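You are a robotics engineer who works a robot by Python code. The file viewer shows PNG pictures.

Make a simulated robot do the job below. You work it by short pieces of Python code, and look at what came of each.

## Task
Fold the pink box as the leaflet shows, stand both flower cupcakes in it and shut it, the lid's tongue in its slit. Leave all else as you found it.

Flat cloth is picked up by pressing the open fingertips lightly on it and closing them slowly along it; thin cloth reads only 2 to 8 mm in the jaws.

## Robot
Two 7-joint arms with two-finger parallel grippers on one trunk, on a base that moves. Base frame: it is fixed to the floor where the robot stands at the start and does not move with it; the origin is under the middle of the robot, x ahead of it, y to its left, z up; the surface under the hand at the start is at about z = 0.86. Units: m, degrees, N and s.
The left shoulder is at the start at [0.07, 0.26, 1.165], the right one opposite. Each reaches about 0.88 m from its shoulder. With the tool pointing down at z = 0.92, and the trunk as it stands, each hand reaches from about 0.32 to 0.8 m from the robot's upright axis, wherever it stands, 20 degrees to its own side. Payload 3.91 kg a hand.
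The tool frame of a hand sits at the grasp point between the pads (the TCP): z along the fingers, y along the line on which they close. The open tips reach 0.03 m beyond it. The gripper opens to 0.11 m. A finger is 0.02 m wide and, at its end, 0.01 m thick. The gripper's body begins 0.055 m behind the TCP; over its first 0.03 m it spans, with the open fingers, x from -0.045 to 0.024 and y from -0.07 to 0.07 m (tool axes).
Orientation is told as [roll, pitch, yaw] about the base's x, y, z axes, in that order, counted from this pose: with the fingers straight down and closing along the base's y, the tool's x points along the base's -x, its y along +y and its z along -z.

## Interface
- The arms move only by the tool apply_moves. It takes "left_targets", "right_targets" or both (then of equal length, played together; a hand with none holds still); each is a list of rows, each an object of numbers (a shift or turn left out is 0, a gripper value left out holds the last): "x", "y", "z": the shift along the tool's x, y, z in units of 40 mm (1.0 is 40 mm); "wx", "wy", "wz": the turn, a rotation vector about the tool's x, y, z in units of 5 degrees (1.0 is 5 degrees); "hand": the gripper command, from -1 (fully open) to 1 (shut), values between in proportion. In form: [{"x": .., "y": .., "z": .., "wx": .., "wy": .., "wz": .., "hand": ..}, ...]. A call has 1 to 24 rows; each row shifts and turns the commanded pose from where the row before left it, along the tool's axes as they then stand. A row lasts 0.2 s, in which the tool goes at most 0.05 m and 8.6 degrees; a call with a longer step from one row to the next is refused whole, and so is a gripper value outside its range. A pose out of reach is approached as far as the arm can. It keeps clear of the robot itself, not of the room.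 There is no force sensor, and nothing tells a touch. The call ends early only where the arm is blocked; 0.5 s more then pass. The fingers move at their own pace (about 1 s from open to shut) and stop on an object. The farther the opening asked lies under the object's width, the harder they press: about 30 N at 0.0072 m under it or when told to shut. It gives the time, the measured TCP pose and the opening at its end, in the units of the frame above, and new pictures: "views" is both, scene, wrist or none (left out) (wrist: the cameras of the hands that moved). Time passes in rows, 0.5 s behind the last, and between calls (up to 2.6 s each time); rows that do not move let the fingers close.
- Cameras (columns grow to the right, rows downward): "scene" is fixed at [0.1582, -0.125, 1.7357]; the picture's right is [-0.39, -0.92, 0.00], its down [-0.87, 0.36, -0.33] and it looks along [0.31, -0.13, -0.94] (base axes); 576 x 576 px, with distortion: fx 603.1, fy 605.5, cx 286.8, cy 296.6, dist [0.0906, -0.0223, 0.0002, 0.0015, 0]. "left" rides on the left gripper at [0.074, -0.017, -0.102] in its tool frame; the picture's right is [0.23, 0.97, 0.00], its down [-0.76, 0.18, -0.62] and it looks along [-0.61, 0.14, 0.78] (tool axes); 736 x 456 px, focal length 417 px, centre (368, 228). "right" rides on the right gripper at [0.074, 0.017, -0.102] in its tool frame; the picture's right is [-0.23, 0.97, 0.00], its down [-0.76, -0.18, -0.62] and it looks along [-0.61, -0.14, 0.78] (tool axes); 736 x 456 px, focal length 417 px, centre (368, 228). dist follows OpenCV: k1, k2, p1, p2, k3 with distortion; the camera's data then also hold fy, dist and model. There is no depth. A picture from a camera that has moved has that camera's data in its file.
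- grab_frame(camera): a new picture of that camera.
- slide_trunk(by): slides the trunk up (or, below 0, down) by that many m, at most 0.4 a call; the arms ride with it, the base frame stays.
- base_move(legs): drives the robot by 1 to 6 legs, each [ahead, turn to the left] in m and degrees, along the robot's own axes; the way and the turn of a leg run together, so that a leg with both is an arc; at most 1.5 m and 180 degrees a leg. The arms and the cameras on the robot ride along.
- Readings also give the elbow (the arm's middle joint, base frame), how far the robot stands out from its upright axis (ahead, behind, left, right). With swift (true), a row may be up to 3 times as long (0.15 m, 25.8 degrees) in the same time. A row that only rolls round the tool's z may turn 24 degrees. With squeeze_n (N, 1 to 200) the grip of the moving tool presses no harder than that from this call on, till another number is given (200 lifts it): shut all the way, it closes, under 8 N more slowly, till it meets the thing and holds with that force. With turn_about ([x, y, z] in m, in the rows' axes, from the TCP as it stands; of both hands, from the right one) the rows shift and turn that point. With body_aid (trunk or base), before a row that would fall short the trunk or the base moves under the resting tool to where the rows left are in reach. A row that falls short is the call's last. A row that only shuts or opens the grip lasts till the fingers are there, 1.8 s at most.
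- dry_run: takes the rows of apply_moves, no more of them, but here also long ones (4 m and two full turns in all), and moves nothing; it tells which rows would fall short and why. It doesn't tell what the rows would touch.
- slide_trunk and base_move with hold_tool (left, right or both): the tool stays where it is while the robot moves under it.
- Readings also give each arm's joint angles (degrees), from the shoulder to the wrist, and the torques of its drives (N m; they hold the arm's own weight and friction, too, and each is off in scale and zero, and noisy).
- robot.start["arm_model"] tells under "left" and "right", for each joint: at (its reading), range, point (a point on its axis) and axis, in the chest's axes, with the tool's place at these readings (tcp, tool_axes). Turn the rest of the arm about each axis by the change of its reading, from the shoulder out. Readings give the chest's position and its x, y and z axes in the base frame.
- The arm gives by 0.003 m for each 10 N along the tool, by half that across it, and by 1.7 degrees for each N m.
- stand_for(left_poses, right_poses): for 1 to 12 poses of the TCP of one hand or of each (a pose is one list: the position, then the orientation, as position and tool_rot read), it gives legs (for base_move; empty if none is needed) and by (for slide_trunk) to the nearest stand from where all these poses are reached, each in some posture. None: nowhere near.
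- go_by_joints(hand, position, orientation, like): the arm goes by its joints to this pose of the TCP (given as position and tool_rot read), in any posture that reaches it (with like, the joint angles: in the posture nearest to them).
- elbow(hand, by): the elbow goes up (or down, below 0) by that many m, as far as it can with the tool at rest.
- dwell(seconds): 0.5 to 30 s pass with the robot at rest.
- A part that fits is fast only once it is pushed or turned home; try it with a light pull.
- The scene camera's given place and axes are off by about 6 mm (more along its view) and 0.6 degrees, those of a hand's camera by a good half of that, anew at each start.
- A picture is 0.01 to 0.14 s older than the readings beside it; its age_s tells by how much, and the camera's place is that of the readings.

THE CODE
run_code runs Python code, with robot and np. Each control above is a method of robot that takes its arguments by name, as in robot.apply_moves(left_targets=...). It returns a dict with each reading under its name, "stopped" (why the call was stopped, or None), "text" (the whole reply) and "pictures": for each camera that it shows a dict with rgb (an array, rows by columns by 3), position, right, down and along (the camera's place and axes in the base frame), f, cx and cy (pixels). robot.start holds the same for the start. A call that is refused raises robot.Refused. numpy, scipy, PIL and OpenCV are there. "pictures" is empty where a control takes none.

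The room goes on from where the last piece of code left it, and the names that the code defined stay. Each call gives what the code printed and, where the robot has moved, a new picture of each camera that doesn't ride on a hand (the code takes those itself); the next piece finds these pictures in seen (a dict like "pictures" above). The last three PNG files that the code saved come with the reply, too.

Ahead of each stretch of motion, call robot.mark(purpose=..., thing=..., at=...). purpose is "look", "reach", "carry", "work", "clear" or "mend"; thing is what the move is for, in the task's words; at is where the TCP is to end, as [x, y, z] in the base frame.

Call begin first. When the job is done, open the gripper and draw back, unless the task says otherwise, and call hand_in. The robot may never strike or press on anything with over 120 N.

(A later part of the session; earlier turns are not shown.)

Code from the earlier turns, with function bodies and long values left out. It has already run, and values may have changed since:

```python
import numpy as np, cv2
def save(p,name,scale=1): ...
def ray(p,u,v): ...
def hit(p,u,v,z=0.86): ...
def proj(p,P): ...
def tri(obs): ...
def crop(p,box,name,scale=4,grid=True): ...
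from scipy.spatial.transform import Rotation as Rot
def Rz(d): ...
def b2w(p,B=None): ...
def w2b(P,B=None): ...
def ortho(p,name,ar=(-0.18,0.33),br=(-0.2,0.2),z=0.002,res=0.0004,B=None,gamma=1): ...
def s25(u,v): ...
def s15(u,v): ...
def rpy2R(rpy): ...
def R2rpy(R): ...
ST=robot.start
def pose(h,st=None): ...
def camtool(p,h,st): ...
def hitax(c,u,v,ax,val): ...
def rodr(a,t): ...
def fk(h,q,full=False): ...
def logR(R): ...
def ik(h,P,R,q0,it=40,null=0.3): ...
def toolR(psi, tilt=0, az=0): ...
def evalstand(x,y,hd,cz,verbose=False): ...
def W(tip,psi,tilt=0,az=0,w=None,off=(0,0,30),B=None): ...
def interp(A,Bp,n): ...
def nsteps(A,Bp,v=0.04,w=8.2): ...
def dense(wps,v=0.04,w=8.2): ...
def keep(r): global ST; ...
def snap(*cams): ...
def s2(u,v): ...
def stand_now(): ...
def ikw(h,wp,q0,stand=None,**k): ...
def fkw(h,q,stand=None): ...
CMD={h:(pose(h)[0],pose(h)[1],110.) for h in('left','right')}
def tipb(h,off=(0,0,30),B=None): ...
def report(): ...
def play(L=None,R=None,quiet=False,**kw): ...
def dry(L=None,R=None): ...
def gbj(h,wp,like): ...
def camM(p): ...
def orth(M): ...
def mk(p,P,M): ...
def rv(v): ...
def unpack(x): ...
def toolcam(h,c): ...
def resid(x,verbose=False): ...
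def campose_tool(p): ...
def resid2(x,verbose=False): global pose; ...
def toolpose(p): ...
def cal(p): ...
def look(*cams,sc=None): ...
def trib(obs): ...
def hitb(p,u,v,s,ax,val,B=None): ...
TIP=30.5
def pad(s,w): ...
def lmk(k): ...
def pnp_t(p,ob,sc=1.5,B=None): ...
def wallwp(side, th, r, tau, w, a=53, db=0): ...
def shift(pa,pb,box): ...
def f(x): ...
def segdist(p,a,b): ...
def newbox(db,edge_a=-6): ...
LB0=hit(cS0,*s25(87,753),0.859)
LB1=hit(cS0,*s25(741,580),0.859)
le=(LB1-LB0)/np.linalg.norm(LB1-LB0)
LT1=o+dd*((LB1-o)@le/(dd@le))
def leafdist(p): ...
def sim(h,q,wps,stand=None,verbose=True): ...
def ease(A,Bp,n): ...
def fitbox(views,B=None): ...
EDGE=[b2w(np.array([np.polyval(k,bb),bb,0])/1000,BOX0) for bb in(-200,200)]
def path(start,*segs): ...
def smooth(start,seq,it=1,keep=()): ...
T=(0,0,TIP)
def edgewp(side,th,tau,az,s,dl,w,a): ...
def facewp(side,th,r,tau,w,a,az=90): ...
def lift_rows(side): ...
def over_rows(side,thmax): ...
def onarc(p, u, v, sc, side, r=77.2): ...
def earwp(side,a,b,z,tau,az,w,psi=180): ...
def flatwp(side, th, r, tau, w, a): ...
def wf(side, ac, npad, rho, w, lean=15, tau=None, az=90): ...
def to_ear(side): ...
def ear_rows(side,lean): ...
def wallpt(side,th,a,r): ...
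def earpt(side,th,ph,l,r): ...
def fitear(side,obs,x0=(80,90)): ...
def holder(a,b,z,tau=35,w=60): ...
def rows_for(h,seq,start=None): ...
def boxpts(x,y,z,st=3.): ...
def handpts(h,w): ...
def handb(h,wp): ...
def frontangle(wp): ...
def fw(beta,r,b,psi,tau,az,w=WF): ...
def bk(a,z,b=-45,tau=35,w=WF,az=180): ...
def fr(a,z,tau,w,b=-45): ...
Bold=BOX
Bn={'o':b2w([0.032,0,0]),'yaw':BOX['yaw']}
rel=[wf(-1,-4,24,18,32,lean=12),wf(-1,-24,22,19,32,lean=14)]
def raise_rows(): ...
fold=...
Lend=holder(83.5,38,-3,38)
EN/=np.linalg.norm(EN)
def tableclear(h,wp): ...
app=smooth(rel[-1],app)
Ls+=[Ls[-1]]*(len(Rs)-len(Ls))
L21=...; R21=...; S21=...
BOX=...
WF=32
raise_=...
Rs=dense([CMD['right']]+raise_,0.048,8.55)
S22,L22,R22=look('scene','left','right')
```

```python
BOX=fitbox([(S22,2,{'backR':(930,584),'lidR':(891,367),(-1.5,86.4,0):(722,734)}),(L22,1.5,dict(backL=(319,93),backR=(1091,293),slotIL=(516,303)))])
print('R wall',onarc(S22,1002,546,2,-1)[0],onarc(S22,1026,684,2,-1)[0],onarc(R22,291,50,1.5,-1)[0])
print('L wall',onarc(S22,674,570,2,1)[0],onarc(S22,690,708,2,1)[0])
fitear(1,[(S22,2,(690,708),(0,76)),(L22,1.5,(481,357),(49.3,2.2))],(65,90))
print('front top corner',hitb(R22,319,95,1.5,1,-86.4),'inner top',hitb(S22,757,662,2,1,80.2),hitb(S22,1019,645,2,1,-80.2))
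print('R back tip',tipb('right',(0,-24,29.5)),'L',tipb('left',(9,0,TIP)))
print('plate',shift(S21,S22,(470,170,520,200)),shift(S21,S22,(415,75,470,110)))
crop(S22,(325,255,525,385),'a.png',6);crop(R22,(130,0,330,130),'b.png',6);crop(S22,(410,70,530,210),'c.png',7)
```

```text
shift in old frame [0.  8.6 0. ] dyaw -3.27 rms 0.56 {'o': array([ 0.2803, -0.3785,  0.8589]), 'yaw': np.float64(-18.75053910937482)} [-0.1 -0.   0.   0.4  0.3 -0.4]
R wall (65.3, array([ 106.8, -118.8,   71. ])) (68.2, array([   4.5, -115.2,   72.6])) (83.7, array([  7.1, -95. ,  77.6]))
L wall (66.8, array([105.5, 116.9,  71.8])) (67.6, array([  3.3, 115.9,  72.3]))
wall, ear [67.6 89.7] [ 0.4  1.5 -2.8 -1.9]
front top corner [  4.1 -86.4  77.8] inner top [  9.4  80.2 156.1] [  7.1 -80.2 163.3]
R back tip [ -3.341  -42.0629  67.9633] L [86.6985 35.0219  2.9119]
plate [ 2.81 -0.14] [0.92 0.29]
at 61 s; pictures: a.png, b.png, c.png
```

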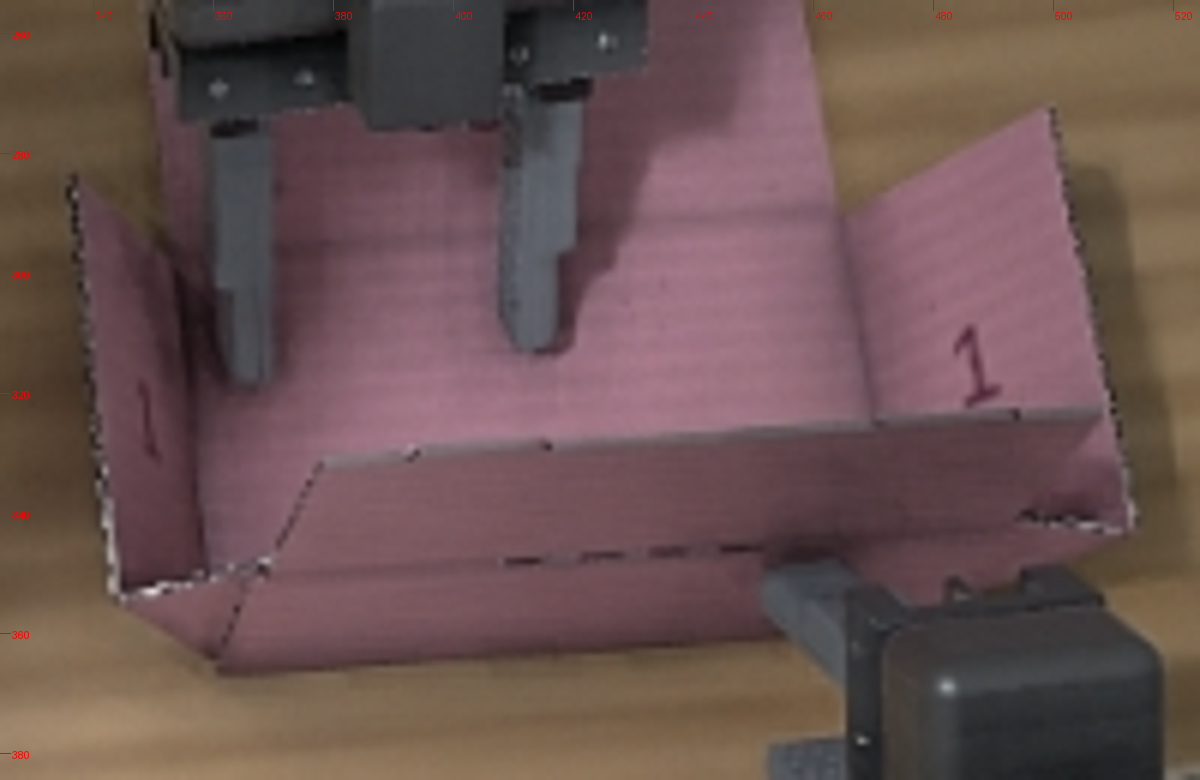

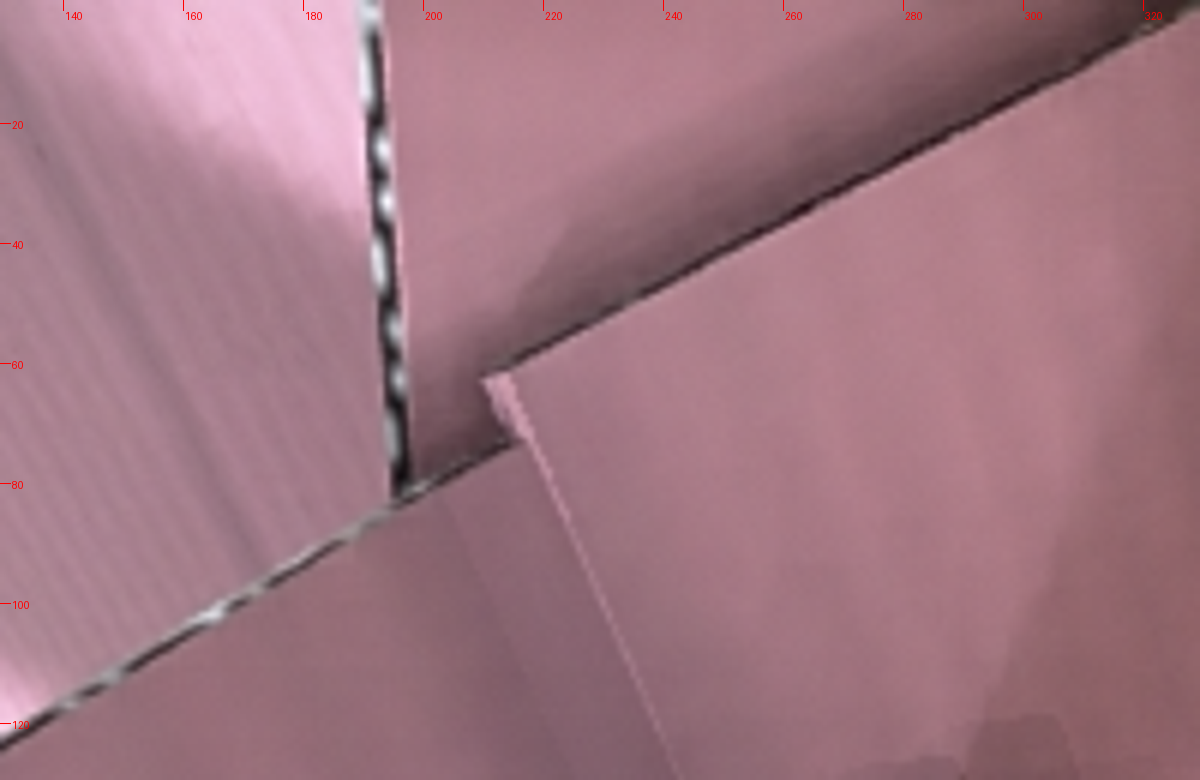

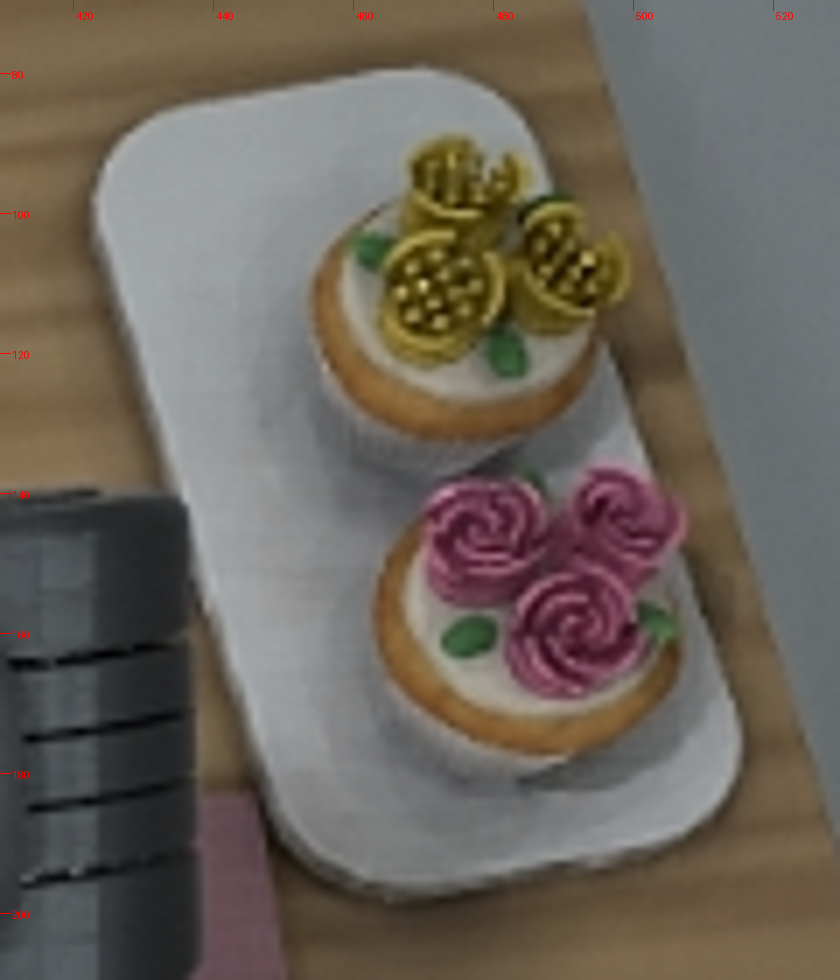

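```python
for uv in ((561,2),(590,180),(620,392)): print('bottom edge',hitb(R22,*uv,1.5,2,0.3))
for uv in ((495,2),(400,52),(319,95)): print('right edge',hitb(R22,*uv,1.5,1,-86.4))
print('strip/inner',hitb(R22,327,110,1.5,1,-83.2),hitb(R22,300,124,1.5,1,-83),hitb(R22,2,301,1.5,1,-81.5))
print('scene bottom',hitb(S22,722,734,2,2,0.3),hitb(S22,900,722,2,2,0.3),'top L',hitb(S22,735,700,2,1,86.4))
print('tri inner R',trib([(S22,1019,645,2),(R22,-330,500,1.5)]))
P,R=toolpose(R22);print('tool',w2b(P+R@np.array([0,-24,29.5])/1000)*1000, w2b(CMD['right'][0]+CMD['right'][1]@np.array([0,-24,29.5])/1000)*1000)
R22b,S22b,L22b=[cal(snap(c)) for c in('right','scene','left')]
print(shift(S22,S22b,(330,278,350,300)),shift(S22,S22b,(490,266,512,290)),shift(S22,S22b,(370,322,400,342)))
crop(R22b,(230,90,350,220),'a.png',8)
```

```text
bottom edge [ -1.6 -79.8   0.3]
bottom edge [ -1.2 -26.7   0.3]
bottom edge [ 1.8 75.4  0.3]
right edge [  2.5 -86.4  21.7]
right edge [  3.6 -86.4  54.8]
right edge [  4.1 -86.4  77.8]
strip/inner [  4.1 -83.2  77.5] [  5.3 -83.   83.8] [  6.3 -81.5 141.8]
scene bottom [-0.6 86.4  0.3] [ -0.4 -46.3   0.3] top L [ 3.3 86.4 86.2]
tri inner R (array([  4. , -77.9, 178.5]), [array([ 3. , -1.1]), array([30.5,  5.5])])
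tool [ -5.5303 -41.2487  68.4772] [ -1.7584 -44.7848  66.9074]
[-0.08 -0.04] [-0.08  0.03] [-0.02 -0.03]
at 61 s; pictures: a.png
```

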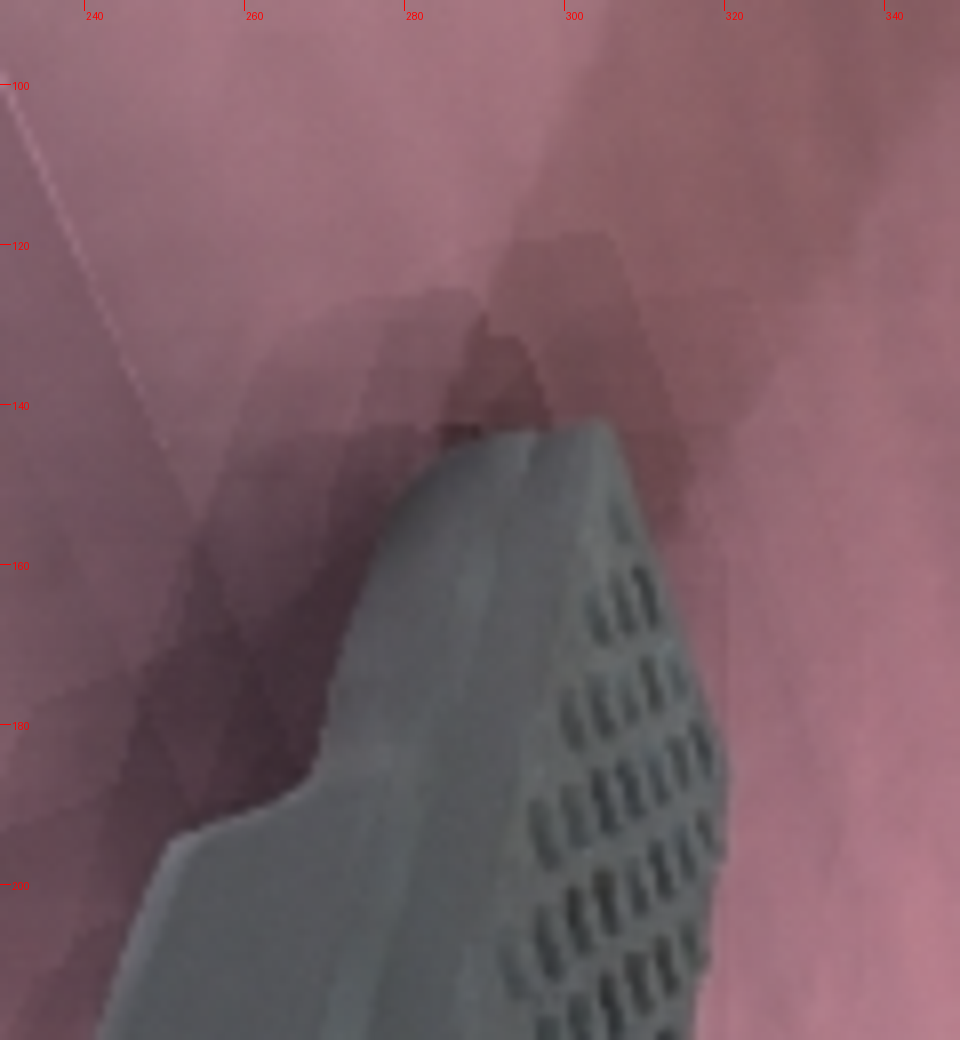

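```python
def bc(a,z,b,w,tau=35): return W((a,b,z),90,tau,180,w=w,off=(0,-(w/2+10),TIP))
def bp(a,z,b,w,tau=35): return W((a,b,z),90,tau,180,w=w,off=(0,-w/2,TIP))
r0=bc(0.5,74,-38,30);r0=(r0[0],r0[1],22)
Rs=[r0,bc(1.5,82,-31,22),bc(4.5,88.5,-28,22),bc(10.5,92.5,-28,22),bp(9,87,-28,22),bp(14,85.5,-28,22),bp(16.5,83,-28,22)]
dry(None,Rs)
robot.mark(purpose='work',thing='inner wall of the box',at=[float(v) for v in Rs[-1][0]])
play(None,Rs)
S23,L23,R23=look('scene','left','right')
```

```text
every row is in reach
left tip [80.3 34.4  8.8] err [ 0.8 -0.7  5.9] [ 0.   0.  -0.1] w 59.7 q [  96  -13 -132   44  -61   73    0] tq [16.9  0.2  0.6 -2.8  0.1 -1.4 -0.1] elb [ 0.43 -0.18  1.18]
right tip [  9.8 -26.1  78.9] err [2.5 1.9 1.8] [-0.  -0.1 -0. ] w 22.2 q [ 110   22 -110  138  -68  -32   90] tq [25.3 -1.2  5.2 -0.7  0.1 -0.4  0. ] elb [ 0.05 -0.56  1.27]
clock 62.8 chest z 1.1654
at 63 s; pictures: scene, a.png, b.png, c.png
```

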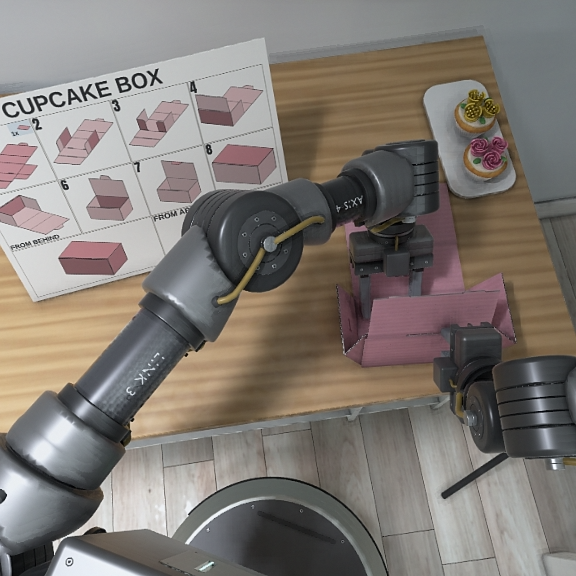

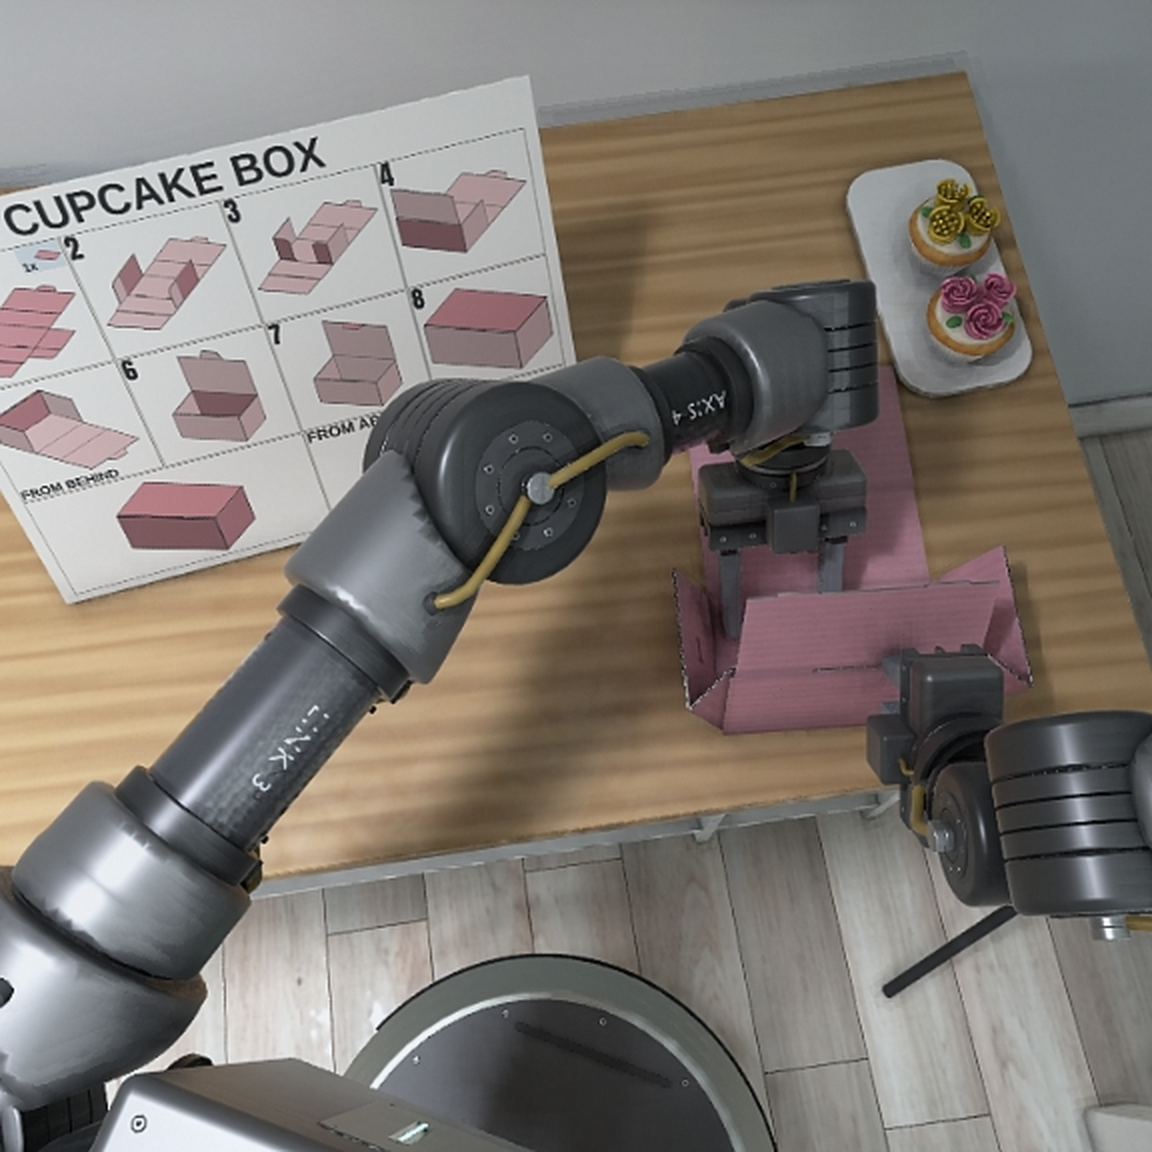

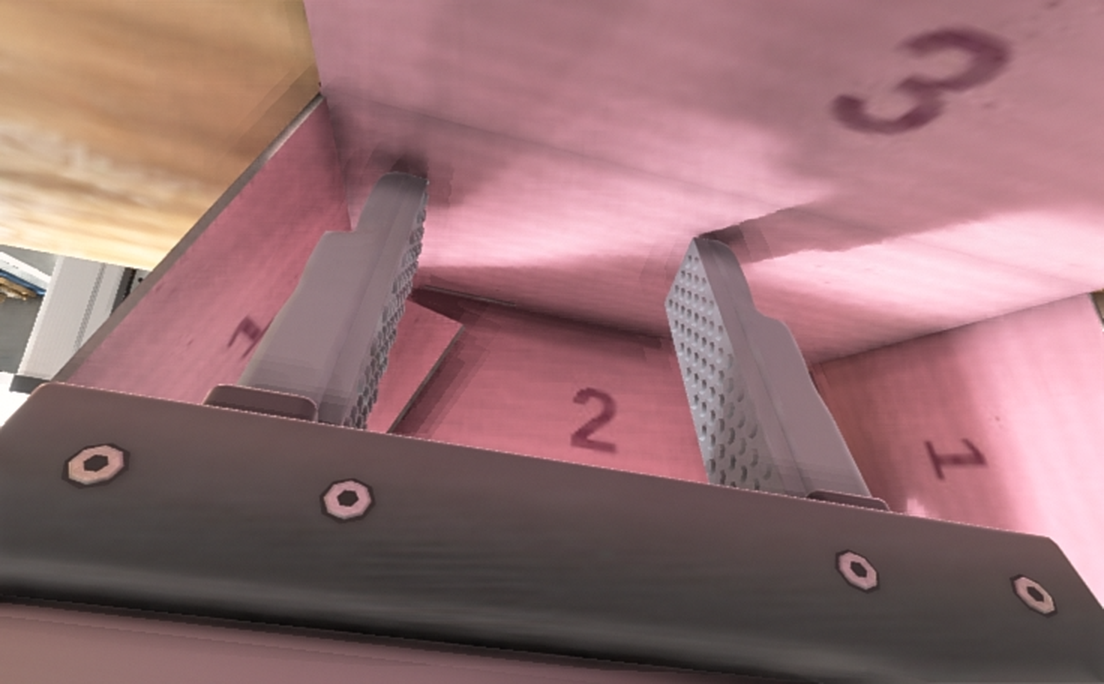

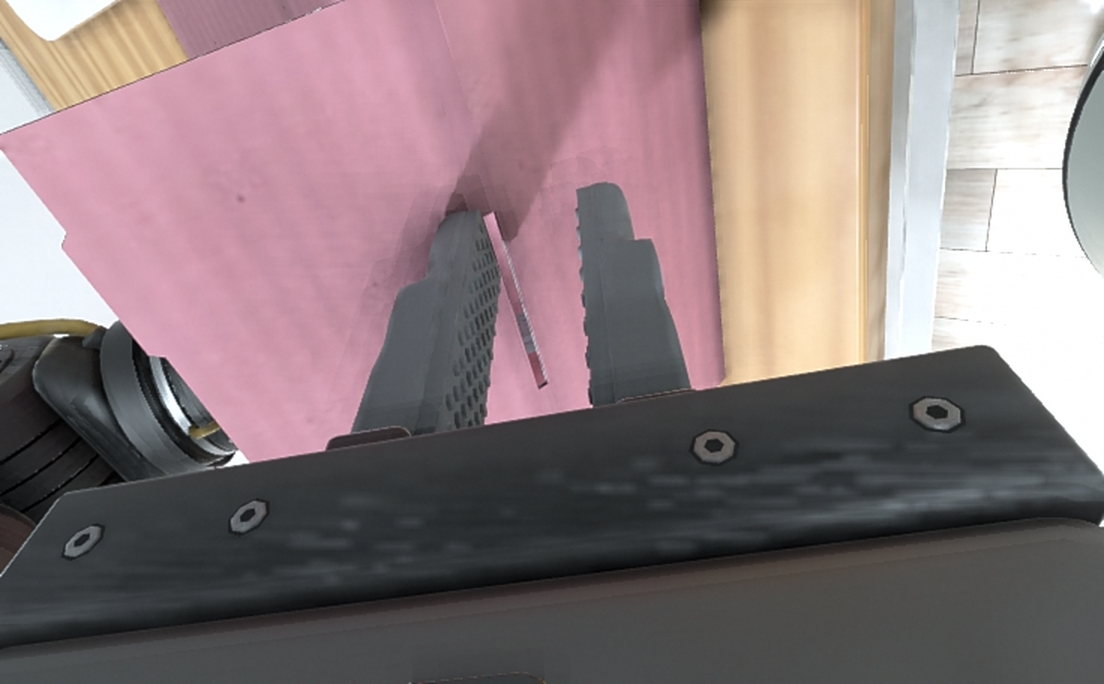

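```python
print('slit',hitb(R23,487,214,1.5,1,-29.5),hitb(R23,543,386,1.5,1,29.5),'inner corner',hitb(R23,1,140,1.5,1,-80.2),hitb(S23,748,599,2,1,80.2),hitb(S23,1007,581,2,1,-80.2))
print(onarc(S23,1003,547,2,-1)[0],onarc(S23,674,570,2,1)[0],shift(S22,S23,(352,358,380,372)))
def wset(wp,w): return (wp[0],wp[1],w)
Rs=[wset(bc(24,98,-28,26),32),wset(bc(24,107,-28,34),44),bc(28,109,-28,44),bc(35,104,-28,44),bp(32,92,-28,44),bp(35,84,-28,44)]
dry(None,Rs)
robot.mark(purpose='work',thing='inner wall of the box',at=[float(v) for v in Rs[-1][0]])
play(None,Rs)
S24,L24,R24=look('scene','left','right')
```

```text
slit [ 26.2 -29.5  76.8] [24.  29.5 78.5] inner corner [ 62.  -80.2 149.1] [ 52.6  80.2 152.3] [ 48.6 -80.2 165. ]
(64.7, array([ 106.1, -119.5,   70.7])) (66.8, array([105.5, 116.9,  71.8])) [ 0.29 -0.08]
every row is in reach
left tip [80.3 34.4  8.8] err [ 0.8 -0.7  5.9] [ 0.   0.  -0.1] w 59.7 q [  96  -13 -133   44  -61   73    0] tq [17.   0.9  0.8 -3.1  0.1 -1.5 -0.1] elb [ 0.43 -0.18  1.18]
right tip [ 18.6 -26.3  70.5] err [ 1.8  1.8 -1.4] [-0.1 -0.4 -0. ] w 44.2 q [ 109   22 -111  136  -66  -33   87] tq [25.9 -1.3  5.3 -0.5  0.2 -0.3 -0. ] elb [ 0.06 -0.56  1.27]
clock 64.3 chest z 1.1652
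at 64 s; pictures: scene, a.png, b.png, c.png
```

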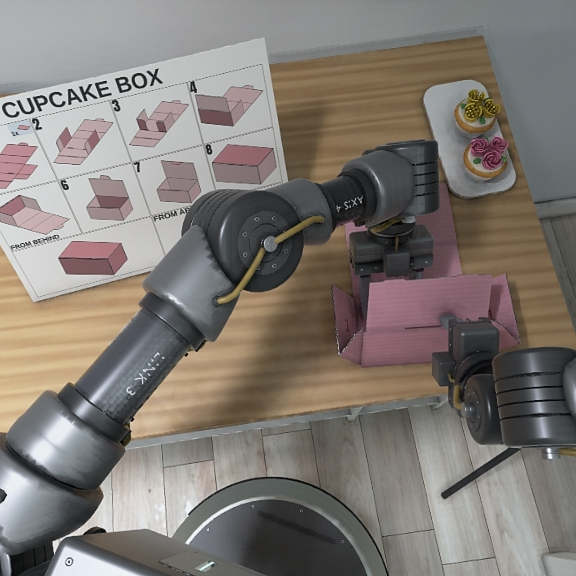

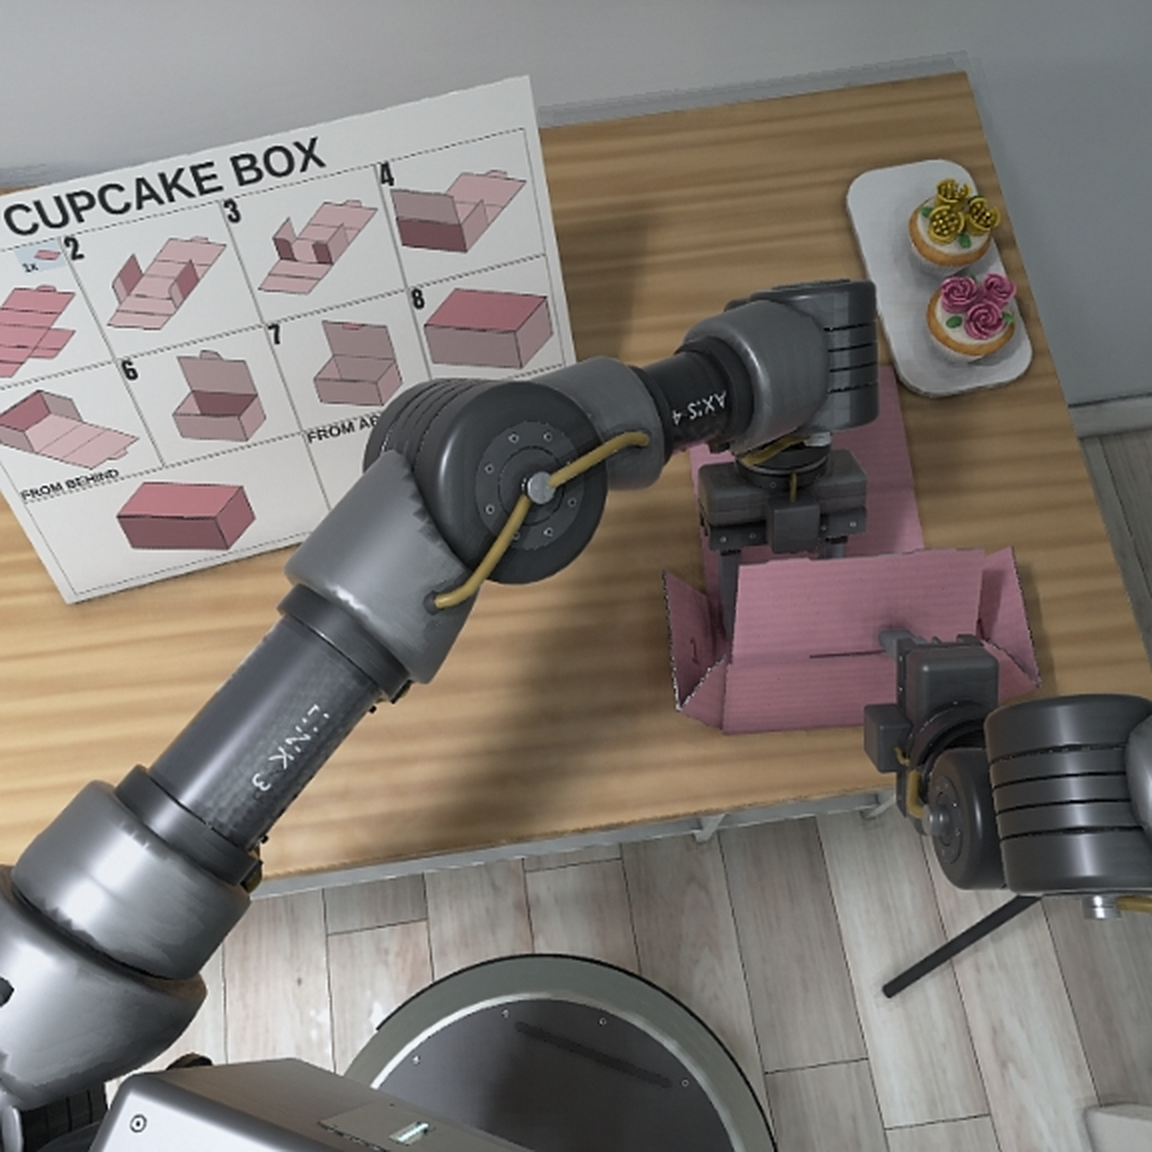

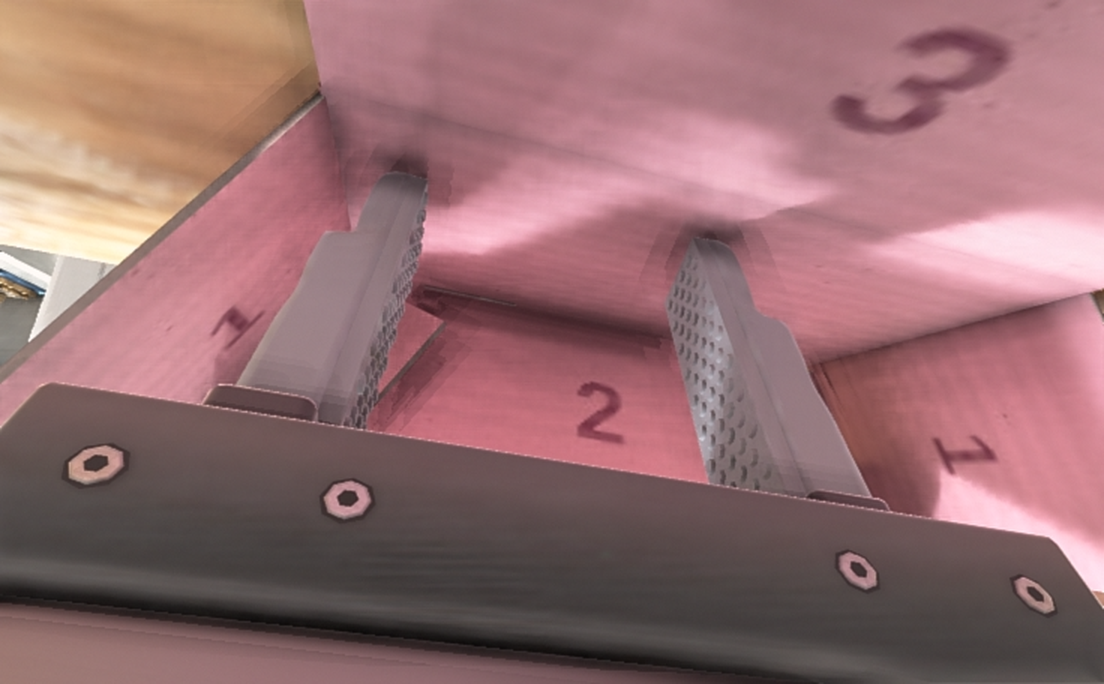

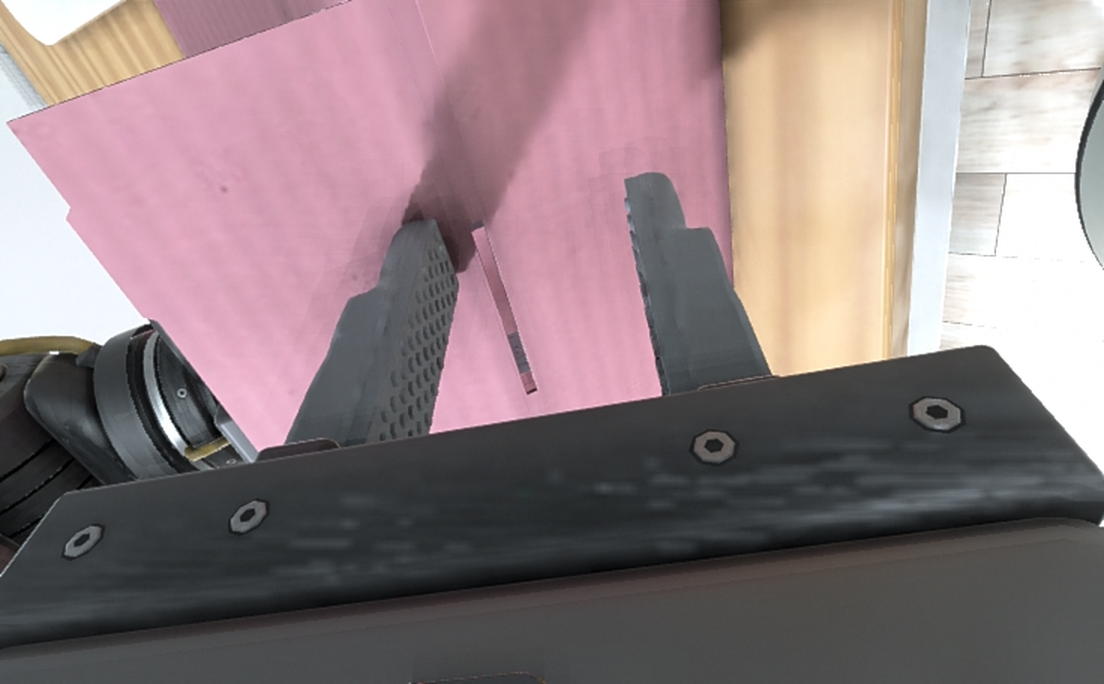

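```python
print('slit',hitb(R24,478,228,1.5,1,-29.5),hitb(R24,531,392,1.5,1,29.5),'inner corner',hitb(R24,8,122,1.5,1,-80.2),trib([(R24,8,122,1.5),(S24,981,551,2)]))
print(onarc(S24,1013,547,2,-1)[0],onarc(S24,664,570,2,1)[0])
def two(pin,pout,zdes,B=None):
    """right hand from its two pad-tip centres (inner = -y finger) and a wished pointing direction, box frame"""
    B=B or BOX
    pin,pout=np.array(pin,float),np.array(pout,float);y=pout-pin;w=np.linalg.norm(y);y/=w
    z=np.array(zdes,float);z-=y*(z@y);z/=np.linalg.norm(z);R=np.stack([np.cross(y,z),y,z],1)
    R=Rz(B['yaw'])@R;return (b2w((pin+pout)/2000,B)-R[:,2]*TIP/1000,R,w)
def rightwall(wp):
    out={}
    for k,X in handb('right',wp).items():
        r=np.hypot(X[:,1]+86.5,X[:,2]-1);m=(X[:,0]>0.6)&(X[:,0]<106)&(r<77.2)&(X[:,1]<-84)
        if m.any():
            an=np.degrees(np.arctan2(X[m,2]-1,-(X[m,1]+86.5)));i=an.argmax();out[k]=(float(round(an[i],1)),int(r[m][i]),int(X[m,0][i]))
    return out
def frontangle(wp):
    out={}
    for k,X in handb('right',wp).items():
        r=np.hypot(X[:,0]+0.5,X[:,2]-1);m=(np.abs(X[:,1])<np.where(r<80,86.6,83))&(r<163)
        if m.any():
            an=np.degrees(np.arctan2(X[m,2]-1,-(X[m,0]+0.5)));i=an.argmax();out[k]=(float(round(an[i],1)),int(r[m][i]),int(X[m,1][i]))
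    return out
def leafclear(h,wp):
    out=(9,None)
    for k,v in handpts(h,wp[2]).items():
        X=wp[0]+v/1000@wp[1].T;u=np.clip((X-LB0)@le,0,np.linalg.norm(LB1-LB0));upv=LT1-LB1;vv=np.clip((X-LB0)@upv/(upv@upv),0,1)
        dd=np.linalg.norm(X-(LB0+u[:,None]*le+vv[:,None]*upv),axis=1).min()
        if dd<out[0]: out=(dd,k)
    return int(out[0]*1000),out[1]
Bold=BOX
Bn={'o':b2w([-0.012,-0.003,0]),'yaw':BOX['yaw']+2.5}
BOX=Bn
C0=two((-54,-66,44),(-44,-112,12),(0.5,0.55,-0.65))
seq=[C0,two((-38,-62,58),(-24,-118,24),(0.45,0.55,-0.7)),two((-22,-58,68),(-5,-122,36),(0.42,0.5,-0.75)),two((-11,-52,72),(10,-120,42),(0.4,0.5,-0.75)),two((-11,-26,80),(10,-90,48),(0.36,0.5,-0.78)),two((-10,-32,108),(10,-89,62),(0.36,0.5,-0.78)),two((14,-32,108),(28,-89,62),(0.3,0.5,-0.8)),two((32,-32,90),(38,-89,48),(0.25,0.5,-0.8)),two((36,-32,76),(38,-89,38),(0.2,0.5,-0.8))]
for wp in seq: print('w %.0f'%wp[2],np.round(wp[1][:,2]@Rz(BOX['yaw']),2),frontangle(wp),rightwall(wp),tableclear('right',wp))
sim('right',ST['right_joint angles'],[CMD['right']]+seq)
def lwall(a,b,z,w,tau=38): return W((a,b,z),180,tau,0,w=w,off=(9,0,TIP))
Lw=[lwall(84,35,-3,60),lwall(118,42,50,60),lwall(120,92,50,76),lwall(92,92,12,76),lwall(86,86.5,5,8)]
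print([leafclear('left',wp) for wp in Lw])
sim('left',ST['left_joint angles'],Lw)
BOX=Bold
```

```text
slit [ 32.2 -29.5  75.4] [34.5 29.5 74.1] inner corner [ 90.6 -80.2 134.4] (array([ 80.7, -80.1, 136. ]), [array([4.8, 3. ]), array([ 0.9, -0.3])])
(57.1, array([ 107.5, -128.5,   65.7])) (61.1, array([107.2, 123.8,  68.5]))
w 57 [ 0.5   0.56 -0.65] {'f-': (50.6, 112, -82)} {} (np.float64(12.0), 'f+')
w 67 [ 0.45  0.54 -0.71] {'f-': (65.2, 72, -56)} {} (np.float64(15.5), 'f+')
w 74 [ 0.43  0.49 -0.76] {'f-': (79.9, 72, -58), 'body': (74.7, 158, -81)} {'f+': (49.2, 59, 0)} (np.float64(28.1), 'f+')
w 77 [ 0.42  0.47 -0.78] {'f-': (88.6, 75, -51), 'body': (79.6, 155, -82)} {'f+': (55.5, 76, 9)} (np.float64(34.3), 'f+')
w 75 [ 0.36  0.51 -0.78] {'f-': (88.9, 83, -25), 'body': (84.1, 150, -81)} {'f+': (86.8, 51, 18)} (np.float64(40.5), 'f+')
w 76 [ 0.32  0.66 -0.68] {'f-': (89.8, 111, -32)} {'f+': (87.7, 65, 19)} (np.float64(53.6), 'f+')
w 75 [ 0.28  0.64 -0.71] {'f-': (102.2, 112, -32)} {'f+': (87.9, 57, 18)} (np.float64(54.4), 'f+')
w 71 [ 0.25  0.59 -0.77] {'f-': (114.7, 100, -32), 'body': (99.1, 161, -82)} {'f+': (87.8, 44, 28)} (np.float64(41.4), 'f+')
w 69 [ 0.21  0.55 -0.81] {'f-': (121.0, 89, -32), 'body': (105.9, 154, -81)} {'f+': (87.4, 35, 28)} (np.float64(32.2), 'f+')
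right 0 err 0.000 margin 4 pole 0.22 leaf 0.43 [ 77  67 -93 126 -34   4 -62] elb [-0.22 -0.6   1.13] wrist(robot) [ 0.4  -0.36  1.03]
right 1 err 0.000 margin 20 pole 0.22 leaf 0.51 [ 82  63 -92 123 -42   6 -61] elb [-0.19 -0.61  1.14] wrist(robot) [ 0.43 -0.35  1.06]
right 2 err 0.000 margin 22 pole 0.22 leaf 0.50 [ 86  58 -91 122 -48   5 -60] elb [-0.16 -0.62  1.15] wrist(robot) [ 0.44 -0.33  1.08]
right 3 err 0.000 margin 23 pole 0.22 leaf 0.49 [ 88  55 -91 120 -50   4 -61] elb [-0.14 -0.62  1.16] wrist(robot) [ 0.45 -0.31  1.09]
right 4 err 0.000 margin 23 pole 0.22 leaf 0.47 [ 89  52 -90 121 -52   6 -57] elb [-0.12 -0.62  1.16] wrist(robot) [ 0.46 -0.29  1.1 ]
right 5 err 0.000 margin 26 pole 0.20 leaf 0.48 [ 86  54 -87 115 -48  20 -57] elb [-0.14 -0.62  1.15] wrist(robot) [ 0.48 -0.32  1.09]
right 6 err 0.000 margin 32 pole 0.19 leaf 0.47 [ 88  49 -88 109 -52  22 -54] elb [-0.1  -0.62  1.16] wrist(robot) [ 0.51 -0.3   1.1 ]
right 7 err 0.000 margin 29 pole 0.19 leaf 0.45 [ 89  45 -89 106 -55  20 -49] elb [-0.08 -0.61  1.16] wrist(robot) [ 0.52 -0.28  1.1 ]
right 8 err 0.000 margin 26 pole 0.19 leaf 0.44 [ 90  42 -91 104 -58  19 -47] elb [-0.06 -0.61  1.17] wrist(robot) [ 0.53 -0.27  1.09]
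[(94, 'cam'), (92, 'cam'), (47, 'cam'), (46, 'cam'), (51, 'cam')]
left 0 err 0.000 margin 10 pole 0.51 leaf 0.18 [ 102  -12 -136   46  -58   79    2] elb [ 0.43 -0.17  1.22] wrist(robot) [0.66 0.05 1.09]
left 1 err 0.000 margin 16 pole 0.54 leaf 0.14 [ 103   -1 -126   60  -63   67    0] elb [ 0.48 -0.13  1.23] wrist(robot) [0.64 0.09 1.09]
left 2 err 0.000 margin 20 pole 0.56 leaf 0.14 [  98    2 -120   66  -63   57    5] elb [ 0.49 -0.12  1.2 ] wrist(robot) [0.61 0.08 1.05]
left 3 err 0.000 margin 21 pole 0.55 leaf 0.15 [  97    1 -119   66  -62   56    5] elb [ 0.49 -0.12  1.2 ] wrist(robot) [0.61 0.07 1.04]
at 64 s; pictures: none, as the robot has not moved
```

```python
def bypoint(A,Bp,pts,ws,sgn=-1,svals=None):
    # orientation goes from A to Bp, the pad tip of finger sgn follows pts (world)
    n=len(pts);rvv=logR(A[1].T@Bp[1]);out=[]
    for i,(X,w) in enumerate(zip(pts,ws)):
        s=(i+1)/n if svals is None else svals[i];R=A[1]@Rot.from_rotvec(rvv*s).as_matrix()
        out.append((X-R@np.array([0,sgn*w/2,TIP])/1000,R,w))
    return out
print(np.degrees(np.linalg.norm(logR(CMD['right'][1].T@C0[1]))))
pb=[(24,-29,86),(10,-31,84),(-4,-34,81),(-16,-38,77),(-26,-43,73),(-34,-48,69),(-41,-53,65),(-47,-58,61),(-52,-62,57),(-56,-65,53),(-60,-67,50),(-63,-69,47),(-65,-71,45)]
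pw=[b2w(np.array(p)/1000) for p in pb]+[b2w(np.array([-54,-66,44])/1000,Bn)]
Rs=bypoint(CMD['right'],C0,pw,[44]*4+[50]*4+[C0[2]]*6)
for wp in Rs: print(frontangle(wp),tableclear('right',wp)[0])
Lend=W((86,35,-3),180,38,0,w=60,off=(9,0,TIP),B=Bn)
Ls=[CMD['left']]*8+ease(CMD['left'],Lend,6)
dry(Ls,Rs)
```

```text
87.35967735354531
{'f+': (80.9, 59, -43), 'f-': (109.1, 94, -38), 'body': (84.8, 162, -33), 'box': (77.1, 153, -8)} 55.2
{'f+': (69.5, 60, -49), 'f-': (101.4, 89, -39), 'body': (80.6, 162, -58), 'box': (70.2, 154, -15)} 51.8
{'f+': (58.7, 61, -55), 'f-': (93.0, 89, -41), 'body': (75.6, 161, -62), 'box': (63.6, 156, -23)} 47.5
{'f+': (50.1, 144, -80), 'f-': (85.3, 85, -44), 'body': (72.2, 162, -67), 'box': (57.7, 158, -32)} 43.3
{'f+': (42.4, 105, -82), 'f-': (78.4, 83, -47), 'body': (69.4, 162, -72), 'box': (51.9, 159, -44)} 38.9
{'f+': (36.4, 79, -86), 'f-': (72.5, 81, -51), 'body': (67.1, 162, -76), 'box': (47.9, 160, -55)} 36.8
{'f+': (28.8, 79, -86), 'f-': (67.0, 80, -55), 'body': (64.3, 161, -82), 'box': (44.4, 161, -66)} 34.8
{'f+': (20.5, 78, -86), 'f-': (61.9, 80, -59), 'body': (61.0, 162, -82), 'box': (41.4, 161, -77)} 32.6
{'f-': (57.3, 79, -62), 'body': (57.5, 162, -82)} 28.5
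{'f-': (53.8, 99, -69), 'body': (51.1, 162, -82)} 25.0
{'f-': (50.7, 99, -70)} 22.2
{'f-': (48.3, 116, -82)} 18.7
{'f-': (46.8, 112, -82)} 15.6
{'f-': (47.1, 110, -82)} 12.0
every row is in reach
at 64 s; pictures: scene
```

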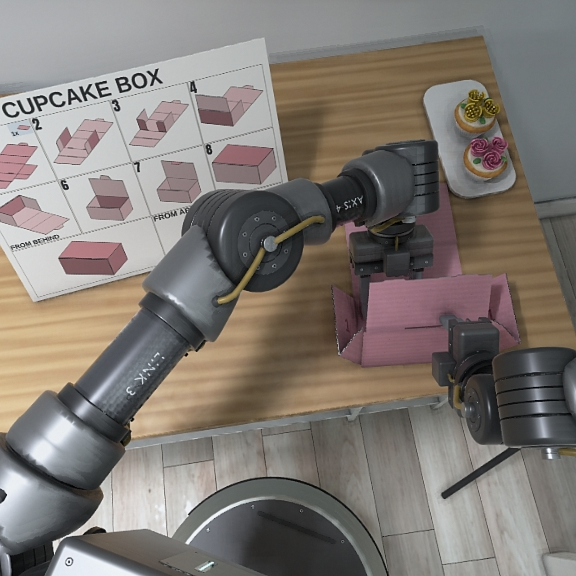

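```python
robot.mark(purpose='mend',thing='front wall of the box, eased back to hold the side walls first',at=[float(v) for v in Rs[-1][0]])
BOX=Bn
play(Ls,Rs)
S25,L25,R25=look('scene','left','right')
```

```text
left tip [82.2 32.5  8.8] err [ 2.9 -2.4  6. ] [-0.2 -0.3  0.2] w 60.1 q [  96  -11 -127   47  -64   68    0] tq [15.7 -1.4  1.8 -0.4 -0.2 -0.3 -0.1] elb [ 0.43 -0.17  1.18]
right tip [-49.7 -90.   28.6] err [-0.4 -0.7  0.3] [ 0.   0.2 -0.1] w 57.1 q [  98   65 -122  126  -21    4  -61] tq [21.6 -3.2  7.3  1.6  1.2  0.2  0. ] elb [-0.21 -0.61  1.17]
clock 68.3 chest z 1.163
at 68 s; pictures: scene, a.png, b.png, c.png
```

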